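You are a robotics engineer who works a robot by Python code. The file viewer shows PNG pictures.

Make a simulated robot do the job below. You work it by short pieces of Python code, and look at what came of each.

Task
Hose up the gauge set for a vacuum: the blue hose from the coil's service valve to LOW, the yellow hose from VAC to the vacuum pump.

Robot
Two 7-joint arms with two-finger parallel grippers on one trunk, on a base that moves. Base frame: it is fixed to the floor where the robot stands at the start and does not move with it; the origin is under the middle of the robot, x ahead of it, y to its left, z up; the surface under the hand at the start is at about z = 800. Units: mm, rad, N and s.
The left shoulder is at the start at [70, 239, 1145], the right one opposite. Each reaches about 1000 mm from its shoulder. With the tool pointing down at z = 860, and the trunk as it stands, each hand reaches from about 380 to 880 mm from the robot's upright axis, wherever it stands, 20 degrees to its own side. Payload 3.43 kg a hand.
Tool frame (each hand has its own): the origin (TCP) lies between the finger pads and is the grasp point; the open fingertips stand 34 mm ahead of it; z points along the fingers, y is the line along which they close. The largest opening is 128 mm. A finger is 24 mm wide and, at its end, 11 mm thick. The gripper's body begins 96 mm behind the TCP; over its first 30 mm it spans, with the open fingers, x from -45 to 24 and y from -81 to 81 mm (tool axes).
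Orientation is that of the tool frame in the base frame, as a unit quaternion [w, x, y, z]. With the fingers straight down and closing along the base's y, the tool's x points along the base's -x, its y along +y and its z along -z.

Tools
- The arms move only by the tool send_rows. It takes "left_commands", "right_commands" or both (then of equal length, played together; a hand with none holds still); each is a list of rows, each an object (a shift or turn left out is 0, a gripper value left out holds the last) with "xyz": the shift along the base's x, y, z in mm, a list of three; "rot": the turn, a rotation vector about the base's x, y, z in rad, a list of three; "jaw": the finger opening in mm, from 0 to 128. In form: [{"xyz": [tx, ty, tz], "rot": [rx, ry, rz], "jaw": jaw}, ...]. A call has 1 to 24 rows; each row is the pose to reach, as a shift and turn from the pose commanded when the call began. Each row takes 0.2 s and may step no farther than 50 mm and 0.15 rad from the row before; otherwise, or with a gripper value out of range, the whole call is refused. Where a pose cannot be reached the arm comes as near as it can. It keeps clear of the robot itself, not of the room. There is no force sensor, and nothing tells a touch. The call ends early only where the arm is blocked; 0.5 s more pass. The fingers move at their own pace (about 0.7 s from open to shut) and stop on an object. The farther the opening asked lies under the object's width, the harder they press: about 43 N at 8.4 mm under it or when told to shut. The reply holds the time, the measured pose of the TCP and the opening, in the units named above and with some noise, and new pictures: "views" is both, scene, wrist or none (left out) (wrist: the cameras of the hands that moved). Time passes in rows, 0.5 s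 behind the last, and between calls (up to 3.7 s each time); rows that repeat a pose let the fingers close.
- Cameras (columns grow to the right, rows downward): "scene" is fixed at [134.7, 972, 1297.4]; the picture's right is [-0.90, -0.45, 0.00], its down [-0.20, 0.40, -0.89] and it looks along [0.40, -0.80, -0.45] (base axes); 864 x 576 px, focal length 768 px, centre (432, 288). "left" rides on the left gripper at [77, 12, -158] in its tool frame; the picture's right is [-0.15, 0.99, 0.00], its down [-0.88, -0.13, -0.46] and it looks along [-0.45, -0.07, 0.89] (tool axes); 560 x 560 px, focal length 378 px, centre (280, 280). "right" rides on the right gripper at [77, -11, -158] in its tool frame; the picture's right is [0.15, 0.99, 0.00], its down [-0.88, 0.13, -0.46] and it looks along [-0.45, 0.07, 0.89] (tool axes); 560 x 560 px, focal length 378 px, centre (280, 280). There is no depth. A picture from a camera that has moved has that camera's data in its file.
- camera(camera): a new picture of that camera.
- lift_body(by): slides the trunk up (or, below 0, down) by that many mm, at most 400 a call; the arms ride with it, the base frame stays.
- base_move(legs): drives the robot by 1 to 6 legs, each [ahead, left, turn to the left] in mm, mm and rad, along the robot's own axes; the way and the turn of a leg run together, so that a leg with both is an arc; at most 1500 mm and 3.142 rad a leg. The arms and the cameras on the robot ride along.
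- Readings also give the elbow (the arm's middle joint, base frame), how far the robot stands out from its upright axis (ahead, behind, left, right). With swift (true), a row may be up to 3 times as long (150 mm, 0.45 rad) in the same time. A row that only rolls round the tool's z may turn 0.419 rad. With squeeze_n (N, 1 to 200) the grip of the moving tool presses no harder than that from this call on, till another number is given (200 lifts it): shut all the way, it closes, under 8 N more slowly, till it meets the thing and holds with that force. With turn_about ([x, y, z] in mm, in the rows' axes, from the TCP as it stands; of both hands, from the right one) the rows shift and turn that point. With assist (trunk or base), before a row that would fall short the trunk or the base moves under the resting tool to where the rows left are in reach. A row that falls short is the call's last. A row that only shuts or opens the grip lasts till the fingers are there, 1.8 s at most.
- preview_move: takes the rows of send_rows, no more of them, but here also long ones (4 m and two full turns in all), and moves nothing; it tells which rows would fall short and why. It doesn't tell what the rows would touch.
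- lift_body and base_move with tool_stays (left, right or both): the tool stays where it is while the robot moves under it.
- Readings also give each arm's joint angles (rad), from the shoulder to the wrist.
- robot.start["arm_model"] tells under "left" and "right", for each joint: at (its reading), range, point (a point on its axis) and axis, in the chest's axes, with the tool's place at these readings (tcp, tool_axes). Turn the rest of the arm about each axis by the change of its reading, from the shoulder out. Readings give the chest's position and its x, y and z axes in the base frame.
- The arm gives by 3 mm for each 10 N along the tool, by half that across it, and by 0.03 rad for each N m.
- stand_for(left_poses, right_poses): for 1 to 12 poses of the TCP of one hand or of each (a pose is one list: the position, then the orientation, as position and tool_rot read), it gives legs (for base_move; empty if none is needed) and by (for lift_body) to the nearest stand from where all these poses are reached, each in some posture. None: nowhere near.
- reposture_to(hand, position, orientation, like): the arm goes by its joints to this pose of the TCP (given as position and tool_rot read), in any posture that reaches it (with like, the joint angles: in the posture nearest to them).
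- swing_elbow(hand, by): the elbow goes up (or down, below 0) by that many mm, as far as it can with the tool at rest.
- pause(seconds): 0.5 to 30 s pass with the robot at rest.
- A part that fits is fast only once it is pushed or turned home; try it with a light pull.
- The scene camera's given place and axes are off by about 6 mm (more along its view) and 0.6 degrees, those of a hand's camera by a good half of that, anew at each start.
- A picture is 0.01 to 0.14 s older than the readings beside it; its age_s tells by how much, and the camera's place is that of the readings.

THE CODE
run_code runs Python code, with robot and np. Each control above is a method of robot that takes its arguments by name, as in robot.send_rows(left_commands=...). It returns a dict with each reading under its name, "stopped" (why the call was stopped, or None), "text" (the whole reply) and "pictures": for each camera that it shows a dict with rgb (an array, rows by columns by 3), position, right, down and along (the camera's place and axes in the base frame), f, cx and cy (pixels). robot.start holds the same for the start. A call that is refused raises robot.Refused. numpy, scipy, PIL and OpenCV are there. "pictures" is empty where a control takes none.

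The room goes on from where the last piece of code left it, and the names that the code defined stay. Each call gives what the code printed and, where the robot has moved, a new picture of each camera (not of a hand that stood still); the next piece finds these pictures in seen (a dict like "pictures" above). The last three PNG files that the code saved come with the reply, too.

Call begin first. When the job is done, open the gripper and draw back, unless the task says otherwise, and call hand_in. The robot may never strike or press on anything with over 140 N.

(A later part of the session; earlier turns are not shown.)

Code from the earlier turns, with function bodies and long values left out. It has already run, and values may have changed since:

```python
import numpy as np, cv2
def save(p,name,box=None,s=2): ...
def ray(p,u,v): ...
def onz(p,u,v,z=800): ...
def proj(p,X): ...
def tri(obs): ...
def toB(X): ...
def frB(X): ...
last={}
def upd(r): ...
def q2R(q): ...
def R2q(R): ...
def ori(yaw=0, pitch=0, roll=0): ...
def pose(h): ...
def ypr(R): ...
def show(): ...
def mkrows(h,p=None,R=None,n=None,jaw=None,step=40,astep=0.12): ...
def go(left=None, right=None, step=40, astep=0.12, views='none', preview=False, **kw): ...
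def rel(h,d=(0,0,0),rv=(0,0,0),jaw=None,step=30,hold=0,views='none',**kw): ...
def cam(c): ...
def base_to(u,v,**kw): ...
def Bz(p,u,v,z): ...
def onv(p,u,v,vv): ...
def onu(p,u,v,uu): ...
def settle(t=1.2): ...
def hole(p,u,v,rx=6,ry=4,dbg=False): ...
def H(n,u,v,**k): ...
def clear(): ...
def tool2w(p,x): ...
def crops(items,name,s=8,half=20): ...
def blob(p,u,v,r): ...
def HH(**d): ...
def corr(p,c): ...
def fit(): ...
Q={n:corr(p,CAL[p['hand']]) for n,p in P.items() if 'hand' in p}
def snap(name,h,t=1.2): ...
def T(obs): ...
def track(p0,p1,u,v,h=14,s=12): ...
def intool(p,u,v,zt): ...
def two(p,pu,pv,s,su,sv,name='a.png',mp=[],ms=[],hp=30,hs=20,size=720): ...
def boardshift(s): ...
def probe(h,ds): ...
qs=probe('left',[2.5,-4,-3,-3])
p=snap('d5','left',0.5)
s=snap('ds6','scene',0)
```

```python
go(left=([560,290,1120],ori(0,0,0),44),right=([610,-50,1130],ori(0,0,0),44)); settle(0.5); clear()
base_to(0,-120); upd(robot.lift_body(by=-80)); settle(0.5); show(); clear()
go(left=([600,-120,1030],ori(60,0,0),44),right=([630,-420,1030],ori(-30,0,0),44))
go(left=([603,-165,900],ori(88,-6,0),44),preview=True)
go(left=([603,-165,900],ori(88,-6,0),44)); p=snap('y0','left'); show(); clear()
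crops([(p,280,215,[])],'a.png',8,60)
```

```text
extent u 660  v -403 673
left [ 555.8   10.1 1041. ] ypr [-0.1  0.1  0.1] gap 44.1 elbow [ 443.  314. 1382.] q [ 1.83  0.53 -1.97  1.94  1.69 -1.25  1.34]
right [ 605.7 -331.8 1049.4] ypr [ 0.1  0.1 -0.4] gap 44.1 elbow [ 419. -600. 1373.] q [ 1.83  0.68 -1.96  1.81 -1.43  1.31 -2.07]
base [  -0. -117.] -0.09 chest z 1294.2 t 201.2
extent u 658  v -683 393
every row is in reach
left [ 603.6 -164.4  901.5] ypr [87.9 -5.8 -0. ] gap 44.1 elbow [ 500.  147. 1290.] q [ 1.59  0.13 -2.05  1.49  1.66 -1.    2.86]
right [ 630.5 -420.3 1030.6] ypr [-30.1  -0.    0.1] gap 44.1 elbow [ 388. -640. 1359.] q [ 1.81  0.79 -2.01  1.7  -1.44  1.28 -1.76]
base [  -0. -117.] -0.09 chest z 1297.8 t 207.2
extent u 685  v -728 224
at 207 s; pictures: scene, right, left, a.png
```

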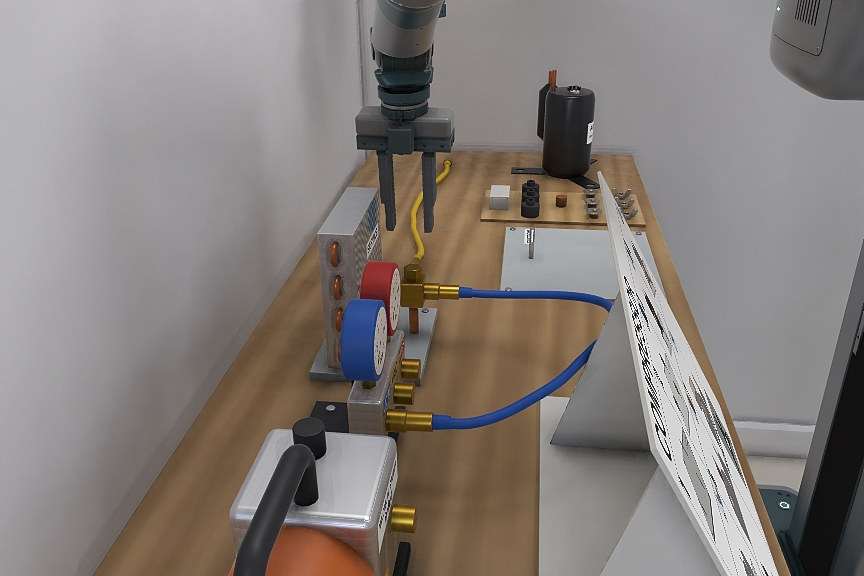

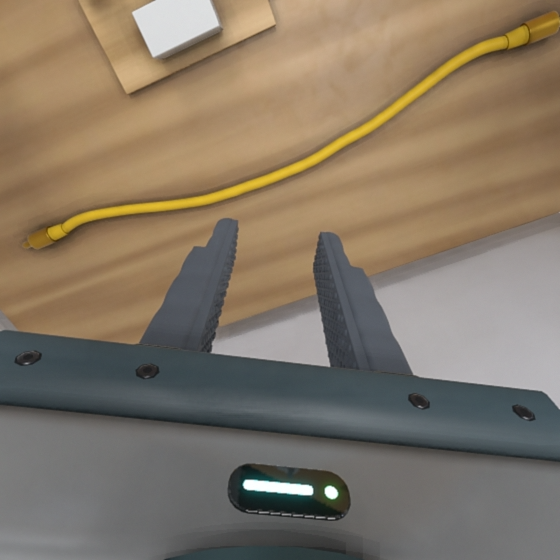

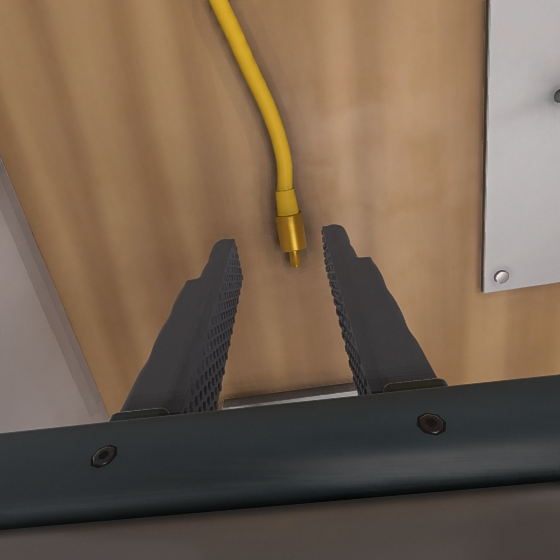

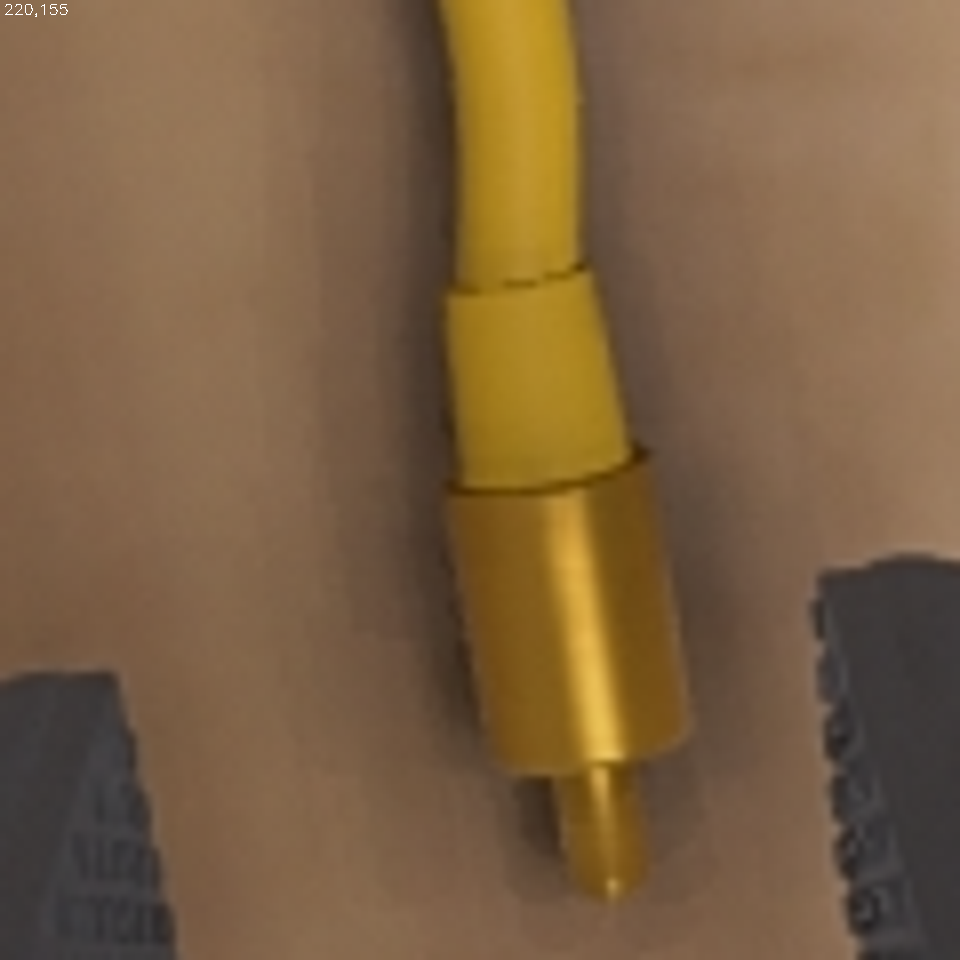

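```python
tip,fr,re,bo=[Bz(p,*uv,807.5) for uv in((296.2,267),(293.8,249),(288.5,213.5),(284.8,190.1))]
print(tip,fr,re,bo); d=(tip-bo)/np.linalg.norm(tip-bo); yaw=np.degrees(np.arctan2(d[1],d[0])); print(yaw)
g=fr-(19.5-2.8)*d
go(left=([g[0],g[1],850],ori(yaw,-6,0),36),step=20); settle(); show()
go(left=([g[0],g[1],835.7],ori(yaw,-6,0))); p=snap('t0','left'); show(); clear()
t,R=p['tcp']; c=t+R@[0,0,(t[2]-807.5)/np.cos(np.radians(6))]
crops([(p,280,260,[proj(p,frB(c+d*x)) for x in(-5.5,19.5,33)])],'a.png',8,60)
```

```text
[ 599.8 -138.4  807.5] [ 599.3 -151.9  807.5] [ 598.7 -177.1  807.5] [ 598.5 -192.8  807.5]
88.63105993356778
left [ 598.3 -168.6  848.6] ypr [88.7 -5.9  0.1] gap 36.4 elbow [ 500.  137. 1253.] q [ 1.5   0.1  -2.07  1.43  1.59 -0.96  2.88]
right [ 630.5 -420.3 1030.6] ypr [-30.1  -0.    0.1] gap 44.1 elbow [ 388. -640. 1359.] q [ 1.81  0.79 -2.01  1.7  -1.44  1.28 -1.76]
base [  -0. -117.] -0.09 chest z 1297.8 t 209.6
left [ 600.7 -167.9  835.6] ypr [88.7 -5.9  0.1] gap 36.4 elbow [ 496.  131. 1244.] q [ 1.5   0.09 -2.09  1.41  1.61 -0.93  2.88]
right [ 630.5 -420.3 1030.6] ypr [-30.1  -0.    0.1] gap 44.1 elbow [ 385. -641. 1359.] q [ 1.82  0.79 -2.    1.7  -1.43  1.29 -1.76]
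base [  -0. -117.] -0.09 chest z 1290.2 t 211.5
extent u 684  v -728 210
at 211 s; pictures: scene, left, a.png
```

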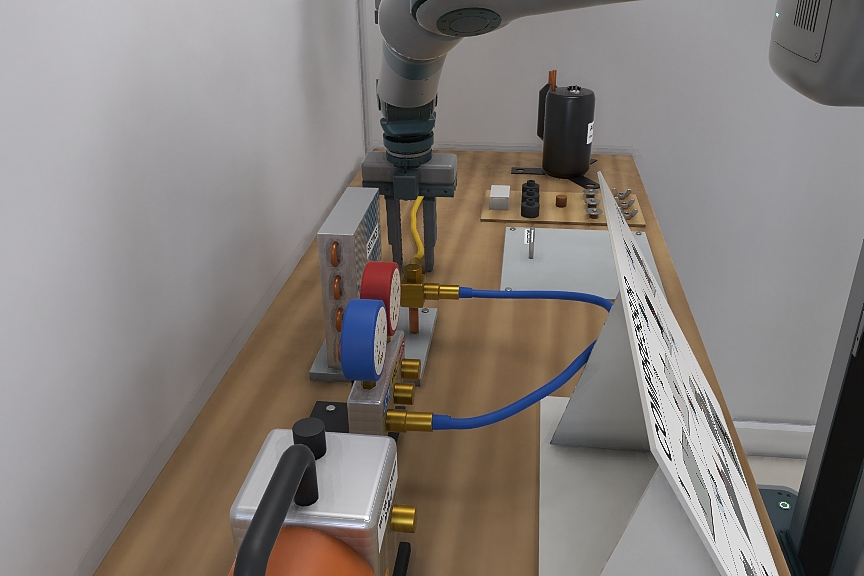

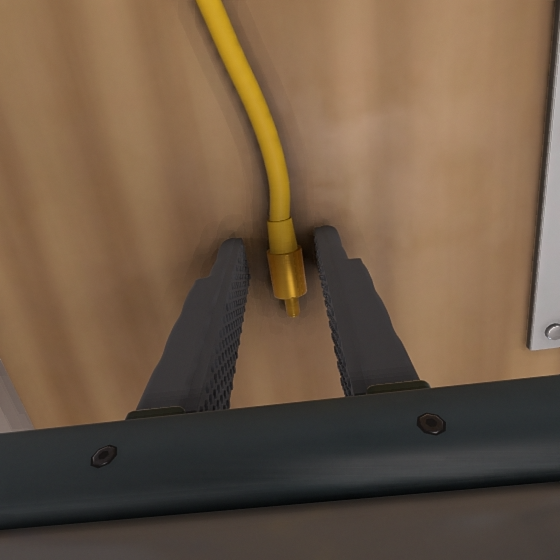

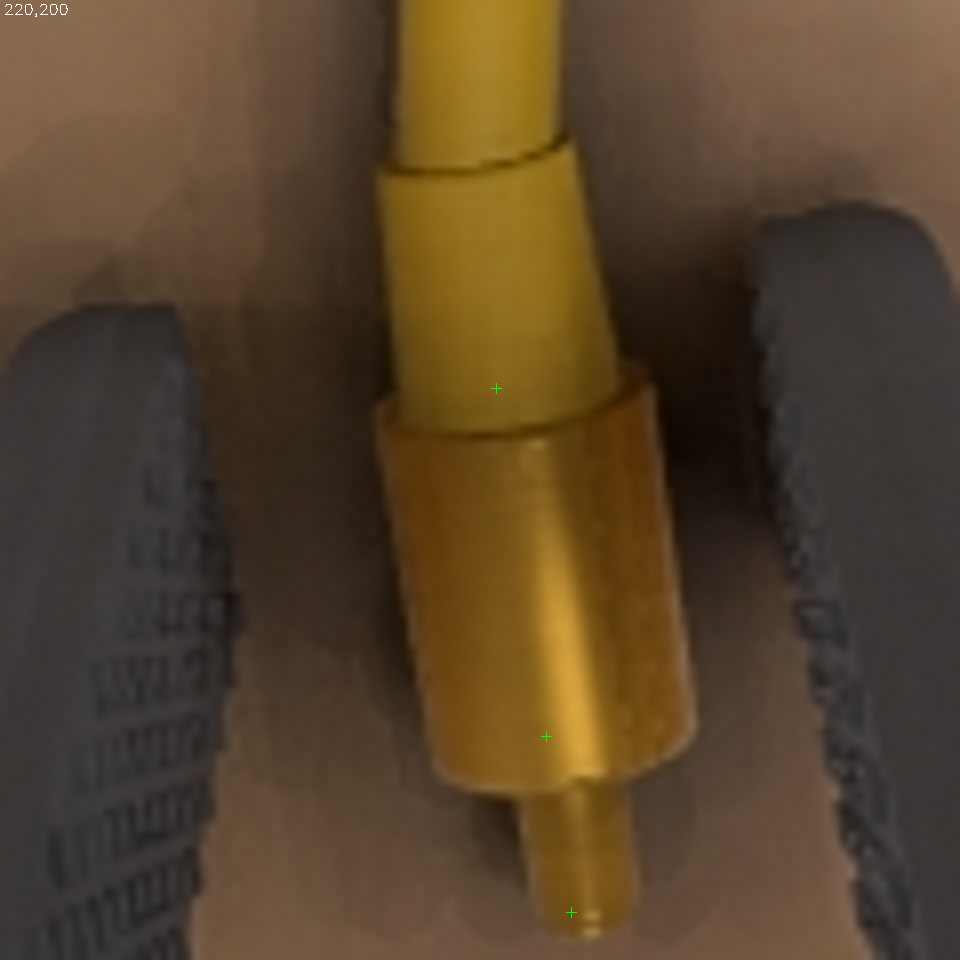

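```python
rel('left',(-1,0,-0.4)); rel('left',jaw=0,hold=3); pa=snap('y1','left',0.5); show()
rel('left',(0,0,15)); go(left=([565,-168,865],ori(86,-6,0)),step=15); settle(0.5)
base_to(0,-37); settle(); show(); clear()
go(right=([600,-520,960],ori(-80,0,0),44)); p=snap('y2','right'); pb=snap('y3','left',0); show(); clear()
crops([(pa,285,270,[]),(pb,285,270,[])],'a.png',5,55)
```

```text
left [ 600.  -170.4  834.8] ypr [88.7 -6.   0.1] gap 15.9 elbow [ 497.  133. 1244.] q [ 1.5   0.09 -2.09  1.41  1.61 -0.94  2.87]
right [ 630.5 -420.3 1030.6] ypr [-30.1  -0.    0.1] gap 44.1 elbow [ 385. -641. 1359.] q [ 1.82  0.79 -2.    1.7  -1.43  1.29 -1.76]
base [  -0. -117.] -0.09 chest z 1290.2 t 213.6
left [562.5 -85.5 864. ] ypr [86.  -6.2 -0.2] gap 15.9 elbow [ 499.  227. 1276.] q [ 1.57  0.12 -2.11  1.59  1.57 -0.92  2.97]
right [ 632.  -340.  1029.6] ypr [-29.8  -0.1   0.1] gap 44.1 elbow [ 389. -561. 1356.] q [ 1.81  0.79 -2.    1.7  -1.44  1.29 -1.76]
base [  1. -38.] 0.08 chest z 1291.2 t 219.8
extent u 685  v -649 297
left [562.5 -85.6 864. ] ypr [86.1 -6.2 -0.2] gap 15.9 elbow [ 499.  227. 1276.] q [ 1.57  0.12 -2.12  1.59  1.57 -0.92  2.97]
right [ 599.6 -519.6  961.3] ypr [-79.9   0.2  -0. ] gap 44.1 elbow [ 304. -641. 1321.] q [ 1.74  1.07 -2.09  1.6  -1.5   1.2  -1.24]
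base [  1. -38.] 0.08 chest z 1294.5 t 223.3
extent u 667  v -722 297
at 223 s; pictures: scene, right, left, a.png
```

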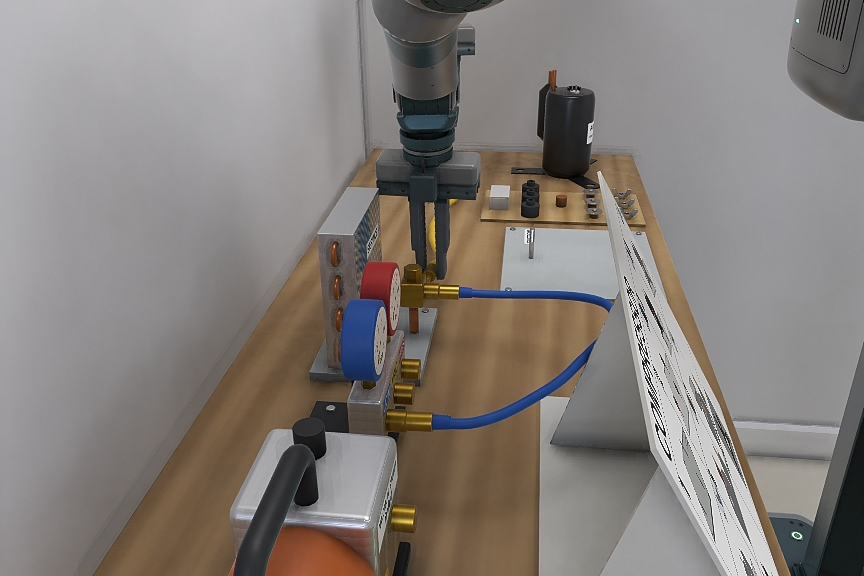

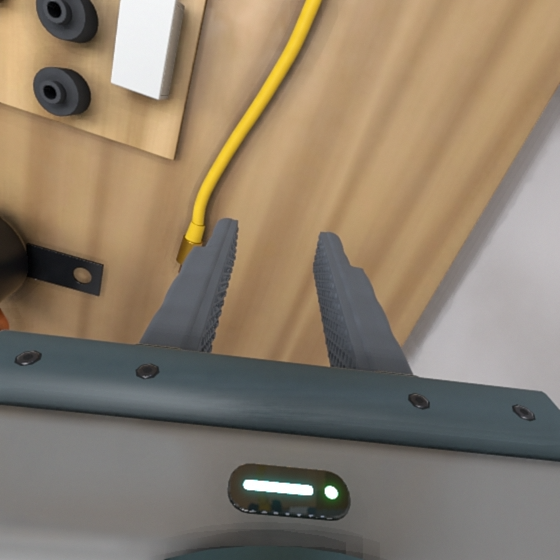

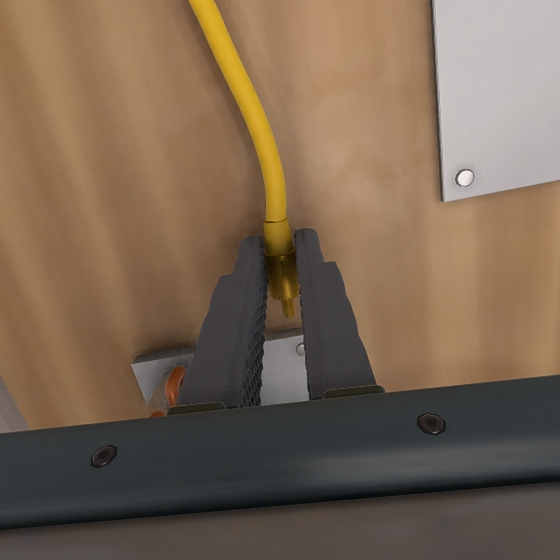

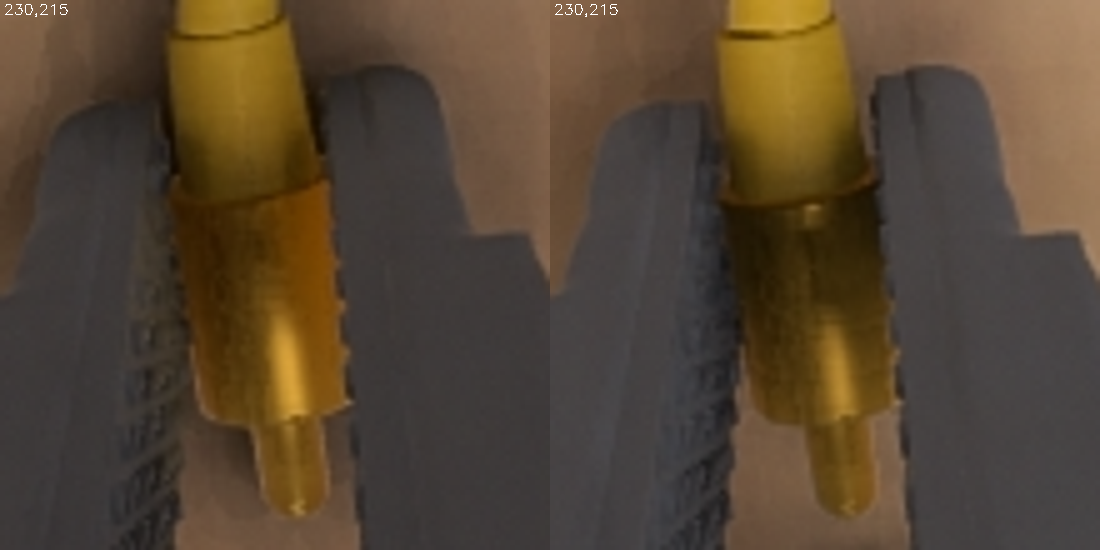

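```python
a=Bz(p,196,226,807.5); b=Bz(p,191,243,807.5); print(a,b)
print('compressor foot',Bz(p,101,280,803))
upd(robot.swing_elbow(hand='right',by=50)); settle(0.5); show(); clear()
go(right=([a[0]+2,a[1]-5,910],ori(-92,0,0),44),step=20); p=snap('y4','right'); show(); clear()
crops([(p,278,235,[])],'a.png',8,60)
```

```text
[ 539.5 -570.9  807.5] [ 538.6 -588.2  807.5]
compressor foot [ 463.1 -654.9  803. ]
left [562.4 -85.6 864. ] ypr [86.  -6.2 -0.2] gap 15.9 elbow [ 500.  225. 1276.] q [ 1.57  0.12 -2.11  1.59  1.57 -0.92  2.97]
right [ 599.3 -519.4  960.3] ypr [-79.9   0.2  -0. ] gap 44.1 elbow [ 314. -622. 1362.] q [ 1.95  0.99 -2.42  1.61 -1.36  1.05 -1.27]
base [  1. -38.] 0.08 chest z 1290.8 t 224.9
extent u 667  v -709 297
left [562.5 -85.6 864. ] ypr [86.1 -6.2 -0.2] gap 15.9 elbow [ 500.  225. 1276.] q [ 1.57  0.12 -2.11  1.59  1.57 -0.92  2.97]
right [ 541.  -577.8  910.5] ypr [-92.2  -0.1  -0.2] gap 44.1 elbow [ 242. -670. 1293.] q [ 1.68  1.22 -2.11  1.65 -1.57  1.13 -1.11]
base [  1. -38.] 0.08 chest z 1291.4 t 228.3
extent u 630  v -749 297
at 228 s; pictures: scene, right, a.png
```

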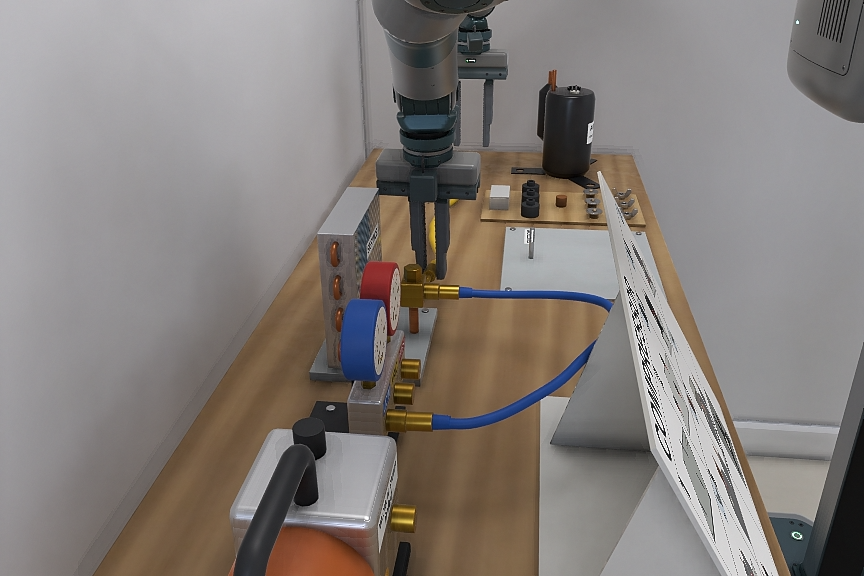

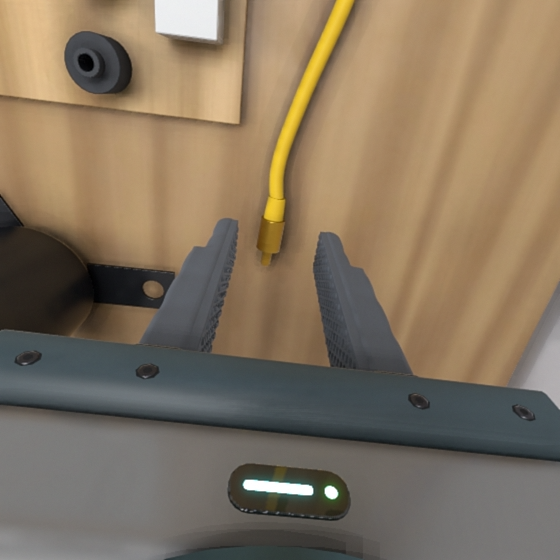

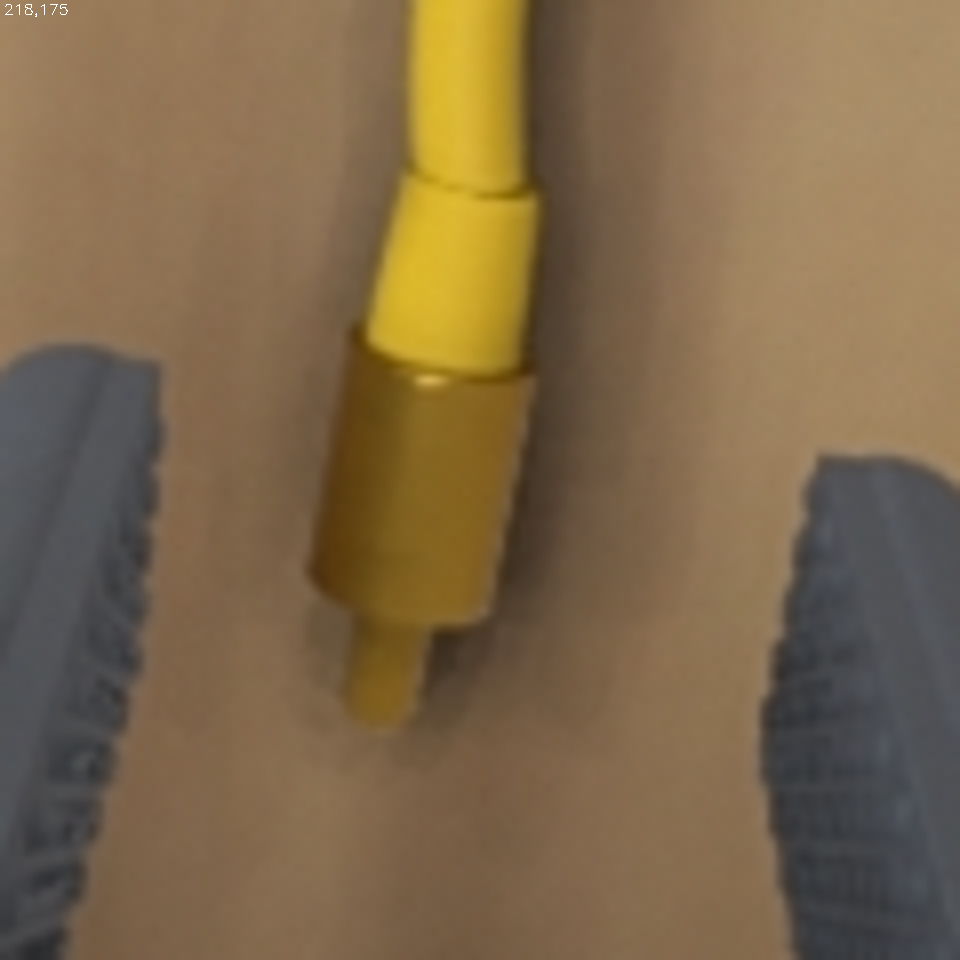

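```python
tip,fr,re,bo=[Bz(p,*uv,807.5) for uv in((265.6,265.5),(268.3,248.8),(273.6,219),(277,198))]
print(tip,fr,re,bo); d=(tip-bo)/np.linalg.norm(tip-bo); yaw=np.degrees(np.arctan2(d[1],d[0])); print(yaw)
g=fr-20*d
go(right=([g[0],g[1],850],ori(yaw,0,0),36),step=20); settle(); show(); clear()
go(right=([g[0],g[1],834.5],ori(yaw,0,0))); p=snap('t0','right'); show(); clear()
t,R=p['tcp']; c=t+R@[0,0,(t[2]-807.5)]
crops([(p,278,260,[proj(p,frB(c+d*x)) for x in(-5,20,33.5)]),(Q['g0'],278,260,[])],'a.png',6,60)
```

```text
[ 536.5 -622.2  807.5] [ 537.3 -607.9  807.5] [ 539.  -583.8  807.5] [ 539.9 -567.8  807.5]
-93.57633437499732
left [562.5 -85.6 864. ] ypr [86.  -6.2 -0.2] gap 15.9 elbow [ 500.  225. 1276.] q [ 1.57  0.12 -2.11  1.59  1.57 -0.92  2.97]
right [ 537.1 -587.1  848.5] ypr [-93.6  -0.   -0.2] gap 36.2 elbow [ 259. -661. 1271.] q [ 1.55  1.18 -2.12  1.57 -1.58  1.   -1.12]
base [  1. -38.] 0.08 chest z 1291.4 t 230.7
extent u 630  v -741 297
left [562.5 -85.6 864. ] ypr [86.  -6.2 -0.2] gap 15.9 elbow [ 500.  225. 1276.] q [ 1.57  0.12 -2.11  1.59  1.57 -0.92  2.97]
right [ 538.3 -588.   835.9] ypr [-93.6   0.4   0.4] gap 36.2 elbow [ 263. -662. 1264.] q [ 1.52  1.17 -2.12  1.55 -1.6   0.96 -1.11]
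base [  1. -38.] 0.08 chest z 1291.4 t 232.7
extent u 630  v -738 297
at 233 s; pictures: scene, right, a.png
```

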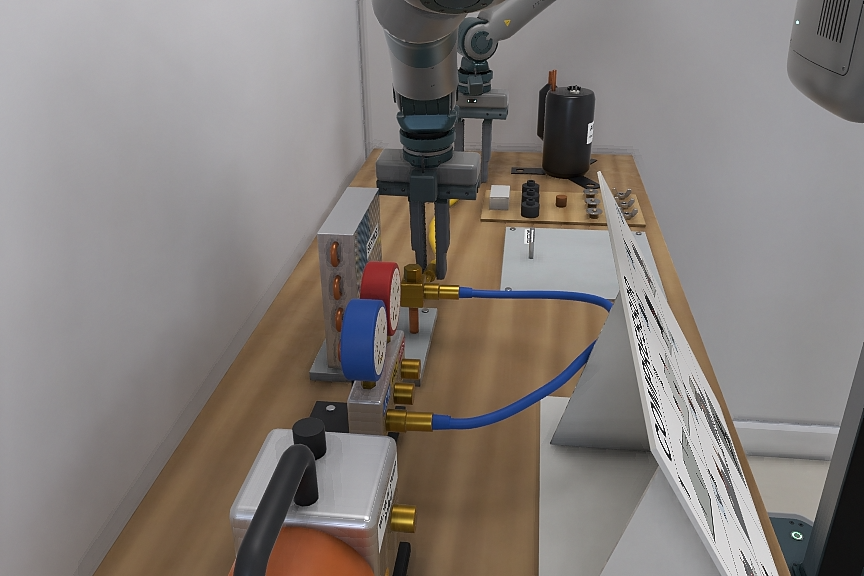

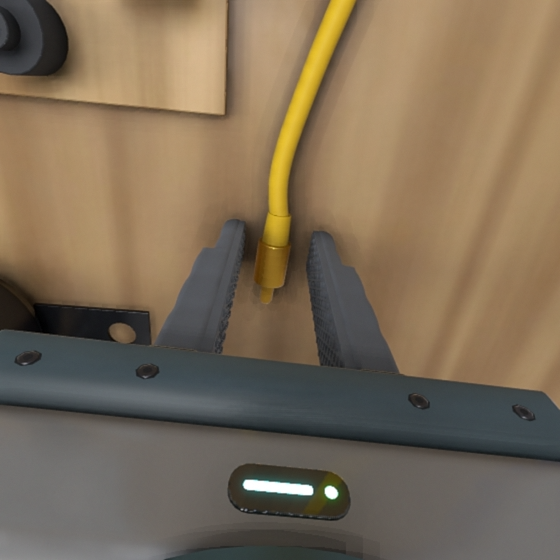

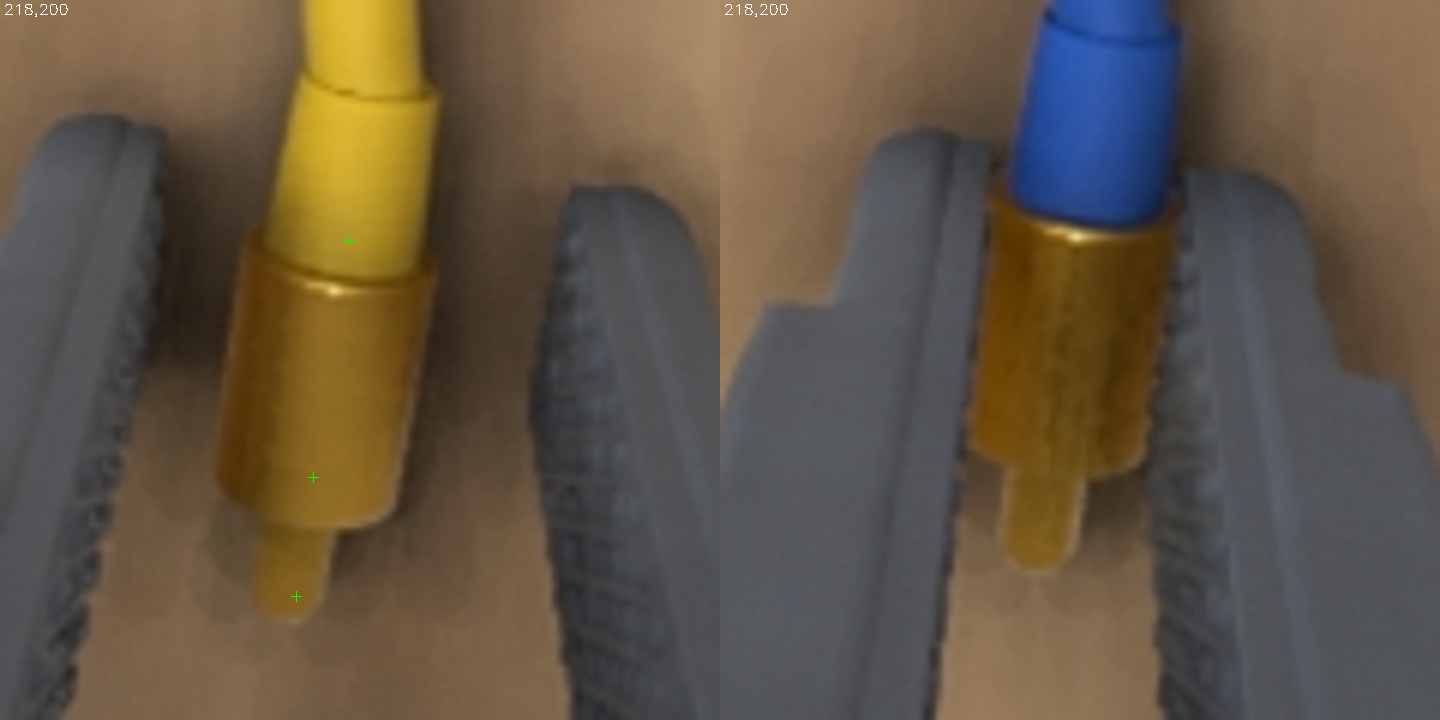

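```python
rel('right',(-1.2,-1.2,-1)); rel('right',jaw=0,hold=3); pa=snap('y5','right',0.5); show()
go(left=([565,-95,880],ori(84,-6,0)),right=([548,-580,865],ori(-92,0,0)),step=10)
go(left=([590,-100,1030],ori(78,-6,0)),right=([600,-550,1030],ori(-80,0,0)),step=20); settle(0.5); show(); clear()
upd(robot.lift_body(by=90)); settle(0.5)
go(left=([610,-10,1125],ori(40,-6,0)),right=([610,-420,1125],ori(-40,0,0)),step=20,astep=0.07); settle(0.5); clear()
go(left=([610,70,1125],ori(15,-6,0)),right=([610,-300,1125],ori(-5,0,0)),step=20,astep=0.07); pb=snap('y6','right'); pc=snap('y7','left',0); show(); clear()
crops([(pa,276,265,[]),(pb,276,265,[]),(Q['y1'],285,270,[]),(pc,285,270,[])],'a.png',5,55)
```

```text
left [562.4 -85.6 864.1] ypr [86.  -6.2 -0.2] gap 15.9 elbow [ 500.  225. 1276.] q [ 1.57  0.12 -2.11  1.59  1.57 -0.92  2.96]
right [ 538.3 -588.6  833.5] ypr [-93.3   0.3   0.2] gap 16.2 elbow [ 260. -659. 1264.] q [ 1.51  1.17 -2.12  1.55 -1.59  0.96 -1.12]
base [  1. -38.] 0.08 chest z 1291.4 t 234.8
left [ 591.1 -101.5 1030.4] ypr [78.5 -5.7  0.2] gap 15.9 elbow [ 494.  231. 1363.] q [ 1.78  0.14 -1.92  1.57  1.83 -1.17  2.71]
right [ 597.7 -546.7 1029.8] ypr [-79.9  -0.2   0. ] gap 16.1 elbow [ 279. -649. 1333.] q [ 1.85  1.12 -2.03  1.58 -1.45  1.36 -1.32]
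base [  1. -38.] 0.08 chest z 1288.3 t 239.8
extent u 667  v -731 300
extent u 678  v -697 379
left [ 612.1   70.1 1123.7] ypr [15.1 -6.1 -0.3] gap 15.9 elbow [ 464.  364. 1435.] q [ 1.74  0.46 -1.86  1.64  1.81 -1.35  1.38]
right [ 610.6 -300.3 1123.8] ypr [-5.  -0.4 -0.2] gap 16.1 elbow [ 394. -554. 1443.] q [ 1.81  0.76 -1.96  1.79 -1.45  1.32 -2.08]
base [  1. -38.] 0.08 chest z 1379.5 t 249.8
extent u 692  v -636 441
at 250 s; pictures: scene, right, left, a.png
```

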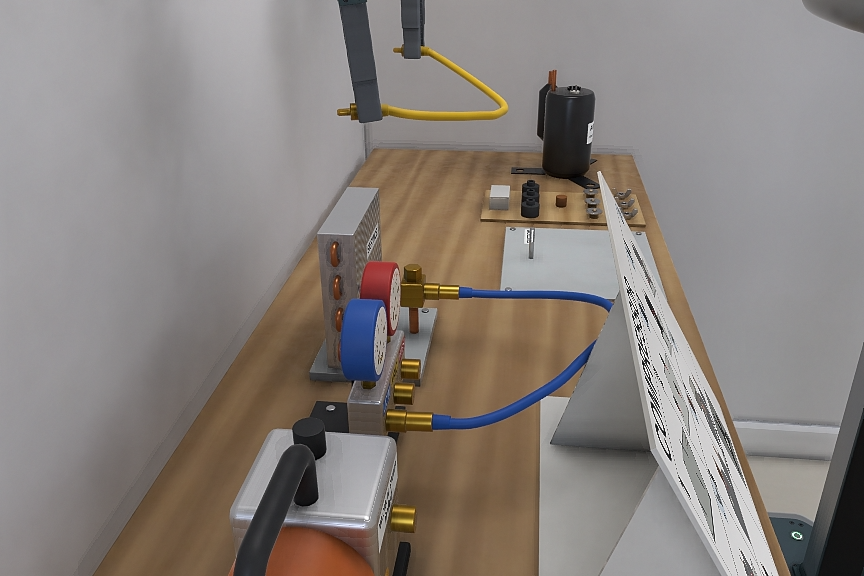

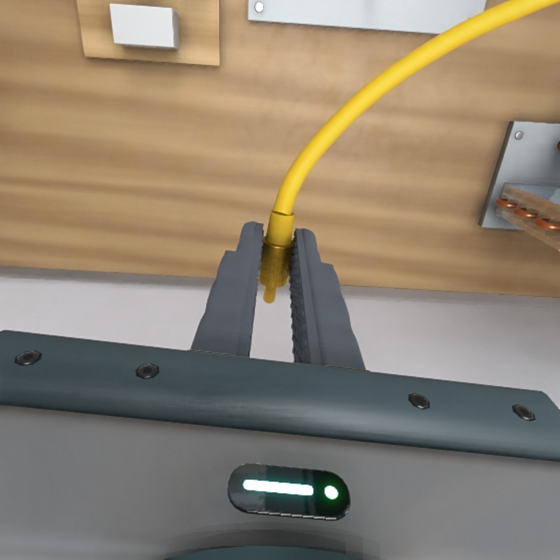

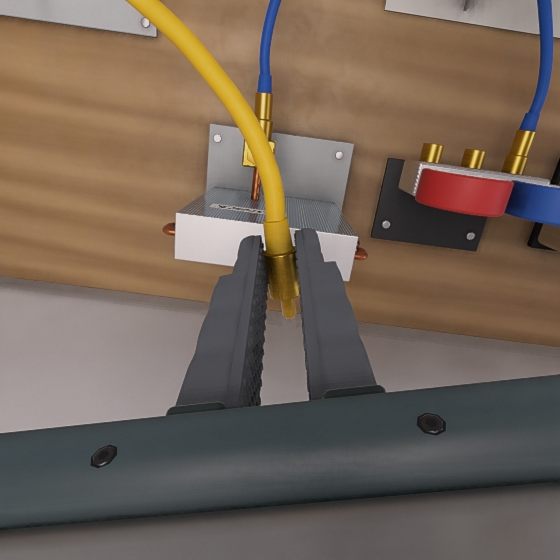

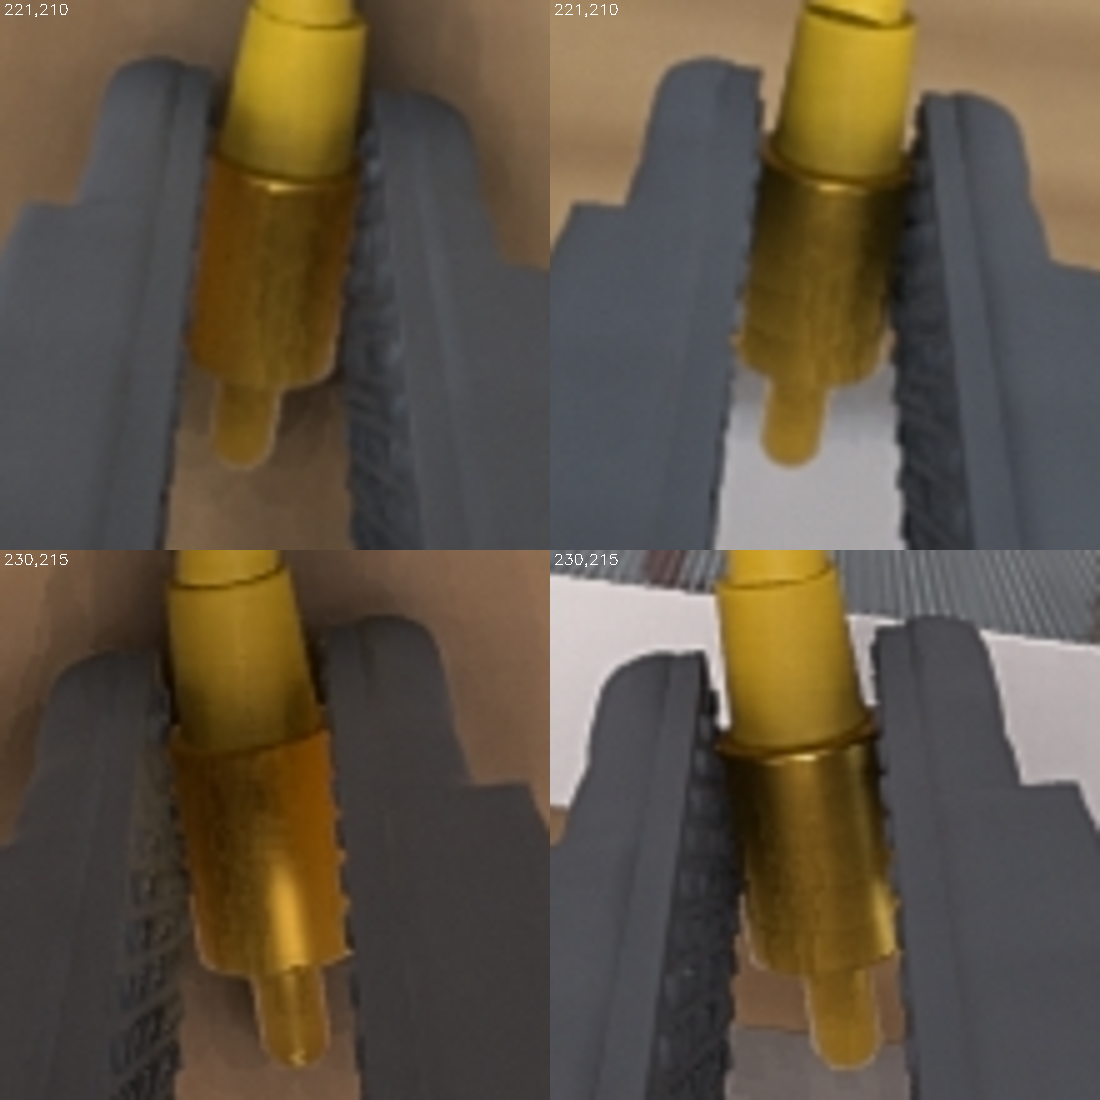

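```python
base_to(0,215); settle(); show(); clear()
go(left=([610,560,1120],ori(25,-6,0)),right=([600,200,1120],ori(0,0,0)),preview=True)
go(right=([500,258,897],ori(0,0,0)),preview=True)
go(left=([610,560,1120],ori(25,-6,0)),right=([600,200,1120],ori(0,0,0)),step=25); settle(); show(); clear()
```

```text
left [ 610.9  325.8 1124.6] ypr [15.1 -6.6 -0.2] gap 15.9 elbow [ 464.  620. 1435.] q [ 1.73  0.46 -1.86  1.64  1.82 -1.36  1.38]
right [ 610.1  -45.9 1124.5] ypr [-4.9  0.   0.2] gap 16.1 elbow [ 396. -298. 1446.] q [ 1.81  0.77 -1.96  1.79 -1.45  1.31 -2.08]
base [ -1. 218.] 0.48 chest z 1378.4 t 253.7
extent u 692  v -382 697
every row is in reach
every row is in reach
left [ 609.3  560.6 1119. ] ypr [24.8 -6.  -0.2] gap 15.9 elbow [ 358.  768. 1422.] q [ 1.76  0.88 -1.91  1.66  1.77 -1.4   1.16]
right [ 597.9  201.6 1118.6] ypr [0.2 0.2 0.1] gap 16.1 elbow [ 484. -109. 1445.] q [ 1.75  0.28 -1.89  1.67 -1.42  1.29 -1.8 ]
base [ -1. 218.] 0.48 chest z 1378.0 t 257.5
extent u 690  v -181 854
at 258 s; pictures: scene, right, left
```

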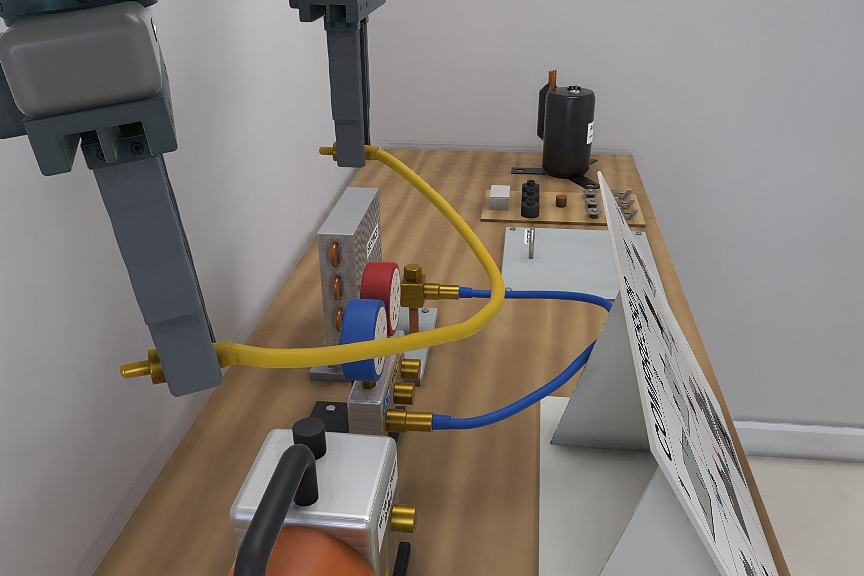

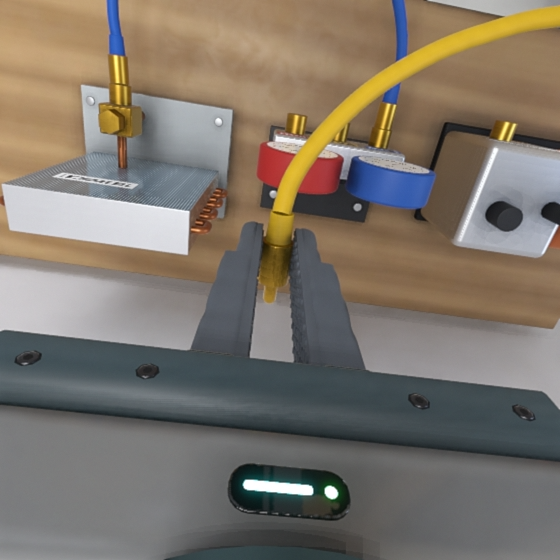

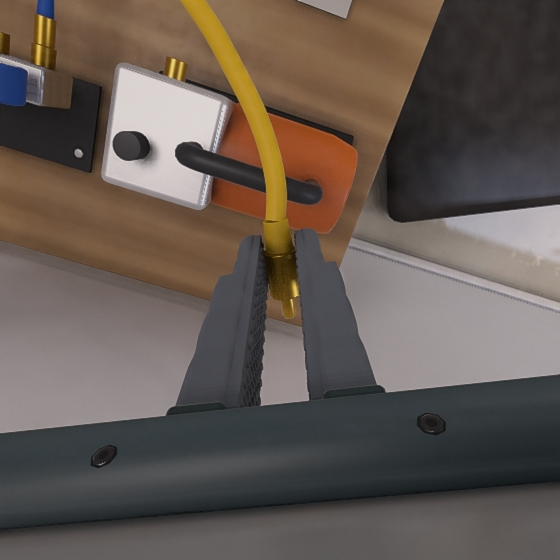

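```python
go(left=([605,590,1100],ori(38,-6,0)),right=([510,240,1070],ori(0,0,0)),step=15,astep=0.06); settle(0.5)
go(left=([605,590,1085],ori(42,-6,0)),right=([498,257,945],ori(0,0,0)),step=15,astep=0.06); p=snap('v0','right'); s=snap('s','scene',0); show(); clear(); print(boardshift(s))
```

```text
left [ 605.5  590.3 1085.7] ypr [41.9 -5.8 -0.2] gap 15.9 elbow [ 343.  785. 1408.] q [ 1.7   0.94 -1.94  1.65  1.73 -1.32  1.39]
right [498.9 257.1 946.1] ypr [ 0.3  0.3 -0.1] gap 16.1 elbow [ 497.  -48. 1339.] q [ 1.49  0.13 -2.04  1.76 -1.76  1.11 -1.45]
base [ -1. 218.] 0.48 chest z 1385.9 t 264.1
extent u 681  v -116 869
(array([ 6.1, 10.3]), array([ 5.7, -0.1]))
at 264 s; pictures: scene, right, left
```

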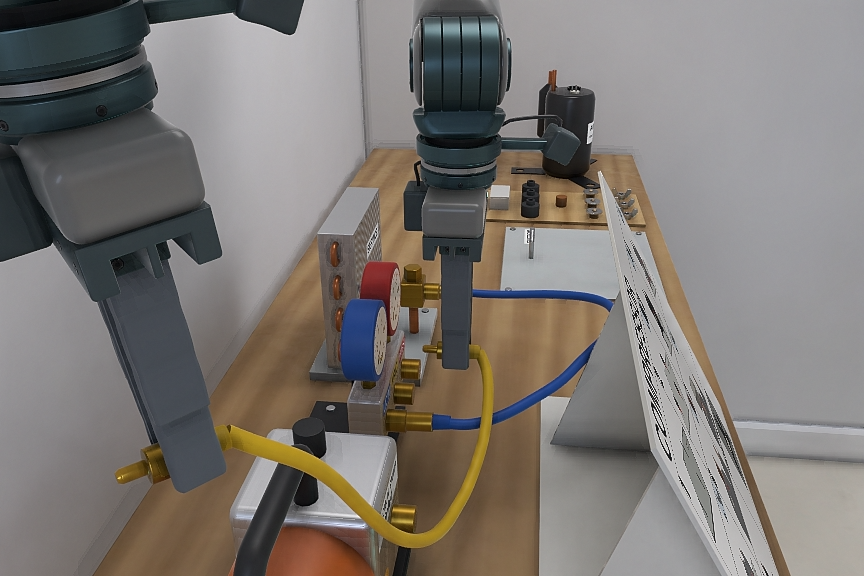

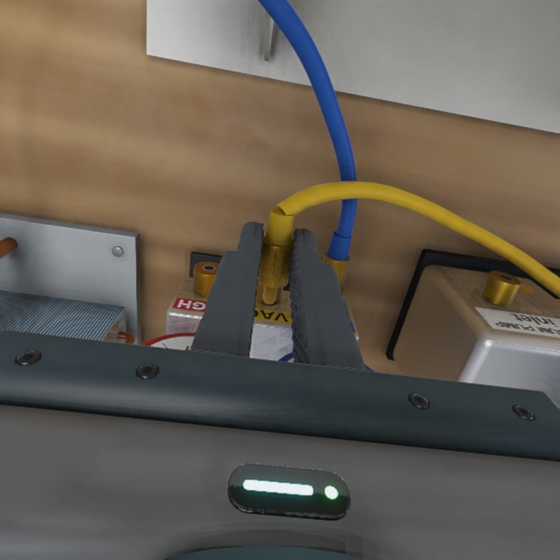

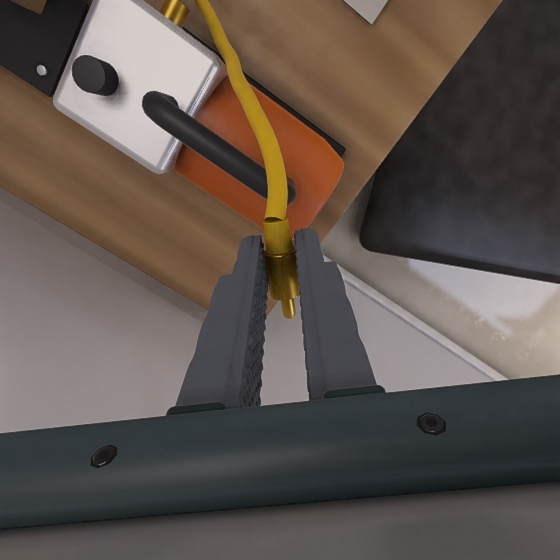

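```python
def curve3(pa,A,pb,Bc):
    Bc=np.array(Bc,float); Bd=np.vstack([np.linspace(Bc[i],Bc[i+1],30) for i in range(len(Bc)-1)])
    for a in A:
        best=min(((sum(np.linalg.norm(e) for e in tri([(pa,*a),(pb,*b)])[1]),tuple(b)) for b in Bd))
        print(a,toB(tri([(pa,*a),(pb,*best[1])])[0]).round(0),round(best[0],1))
curve3(p,[(300,200),(350,189),(400,198),(450,219),(500,246),(550,282)],s,[(478,352),(486,370),(488,410),(480,455),(462,500),(440,530),(415,541),(390,532),(365,512),(335,482),(300,460),(260,446),(230,438)])
```

```text
(300, 200) [522. 283. 718.] 0.0
(350, 189) [484. 314. 805.] 0.0
(400, 198) [467. 328. 886.] 0.0
(450, 219) [485. 381. 850.] 0.2
(500, 246) [466. 352. 959.] 0.0
(550, 282) [511. 452. 878.] 0.1
at 264 s; pictures: none, as the robot has not moved
```

```python
go(left=([560,570,1085],ori(25,-6,0)),step=12,astep=0.05); settle(0.5)
go(right=([498,257.5,897],ori(0,0,0)),step=10); p=snap('v1','right'); s=snap('vs1','scene',0); show(); print(boardshift(s))
two(p,270,308,s,420,394,hp=30,hs=30)
```

```text
left [ 559.4  568.2 1086.1] ypr [24.8 -6.6 -0.4] gap 15.9 elbow [ 333.  796. 1407.] q [ 1.7   0.98 -1.93  1.82  1.69 -1.34  1.23]
right [497.7 253.6 895.6] ypr [-0.1 -0.1  0.2] gap 16.1 elbow [ 496.  -41. 1302.] q [ 1.41  0.11 -2.08  1.68 -1.82  1.07 -1.46]
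base [ -1. 218.] 0.48 chest z 1385.9 t 270.2
(array([ 6.3, 10.3]), array([6. , 0.1]))
at 270 s; pictures: scene, right, left, a.png
```

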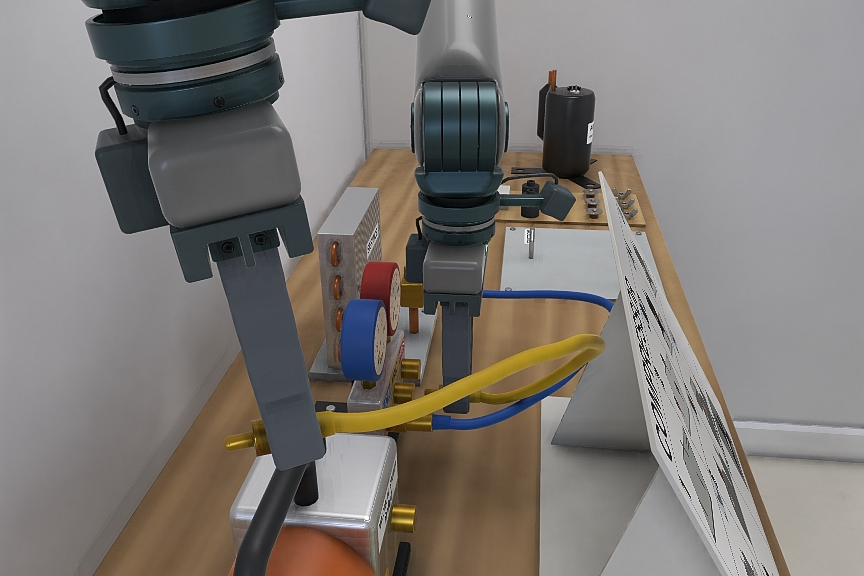

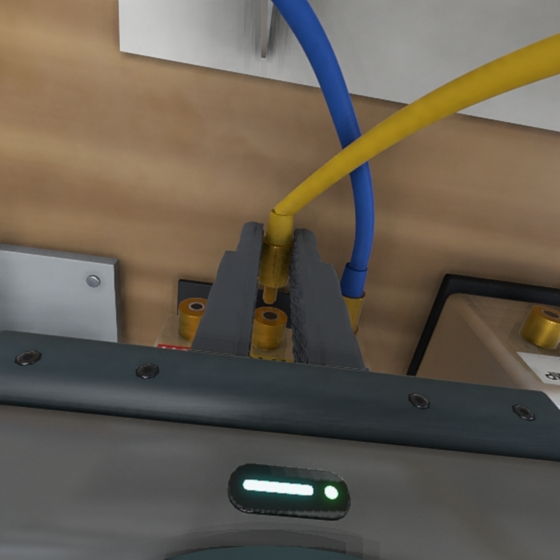

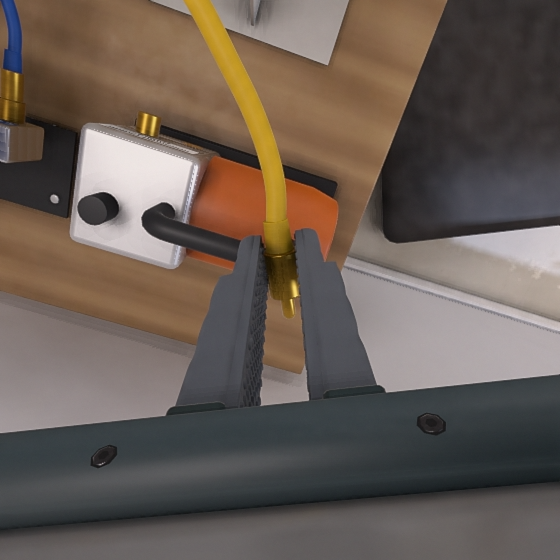

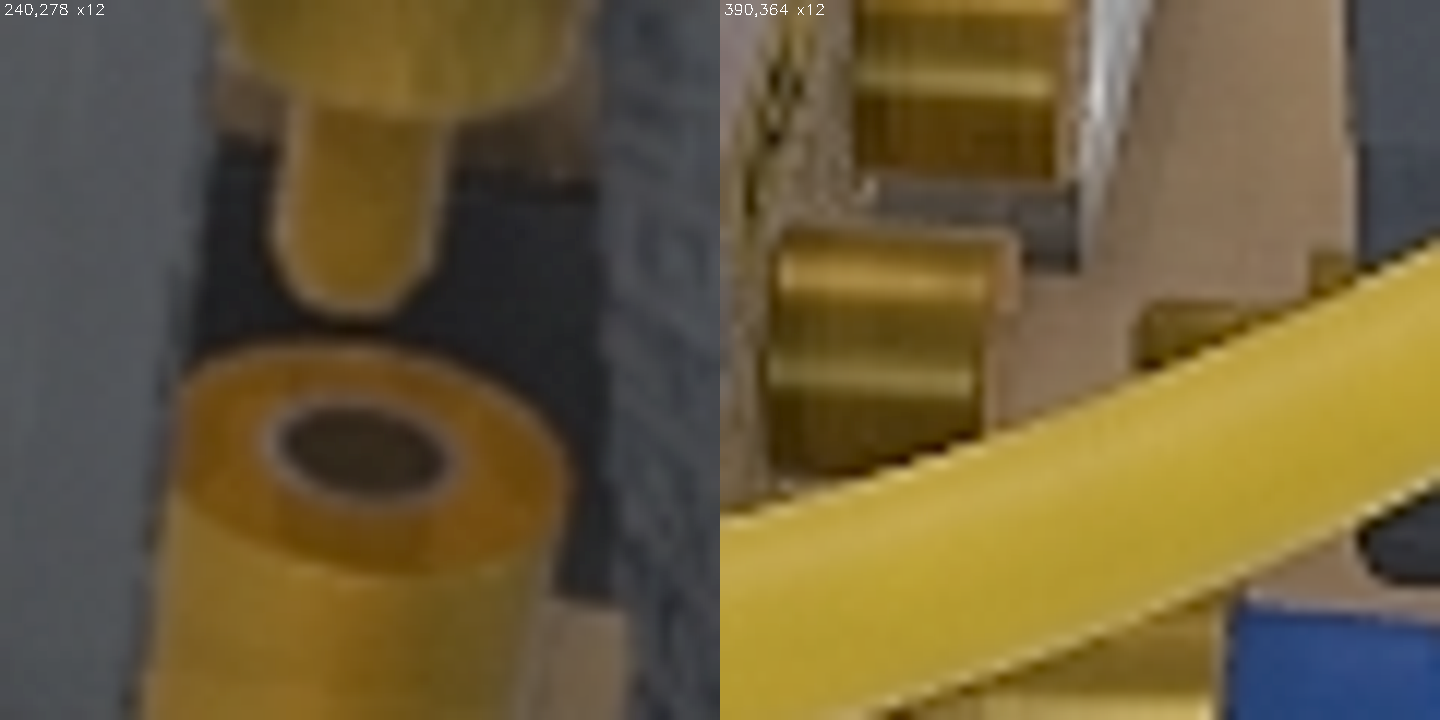

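```python
rel('left',(0,10,-25),step=10); p=snap('v1','right'); s=snap('vs1','scene',0); show(); print(boardshift(s))
two(p,270,308,s,420,394,hp=30,hs=30)
```

```text
left [ 560.3  577.9 1060.3] ypr [24.8 -6.6 -0.4] gap 15.9 elbow [ 331.  797. 1404.] q [ 1.68  0.98 -1.97  1.8   1.67 -1.29  1.2 ]
right [497.7 253.6 895.6] ypr [-0.1 -0.1  0.2] gap 16.1 elbow [ 496.  -41. 1302.] q [ 1.41  0.11 -2.08  1.68 -1.82  1.07 -1.46]
base [ -1. 218.] 0.48 chest z 1385.9 t 272.5
(array([6.9, 0.8]), array([6. , 0.2]))
at 273 s; pictures: scene, left, a.png
```

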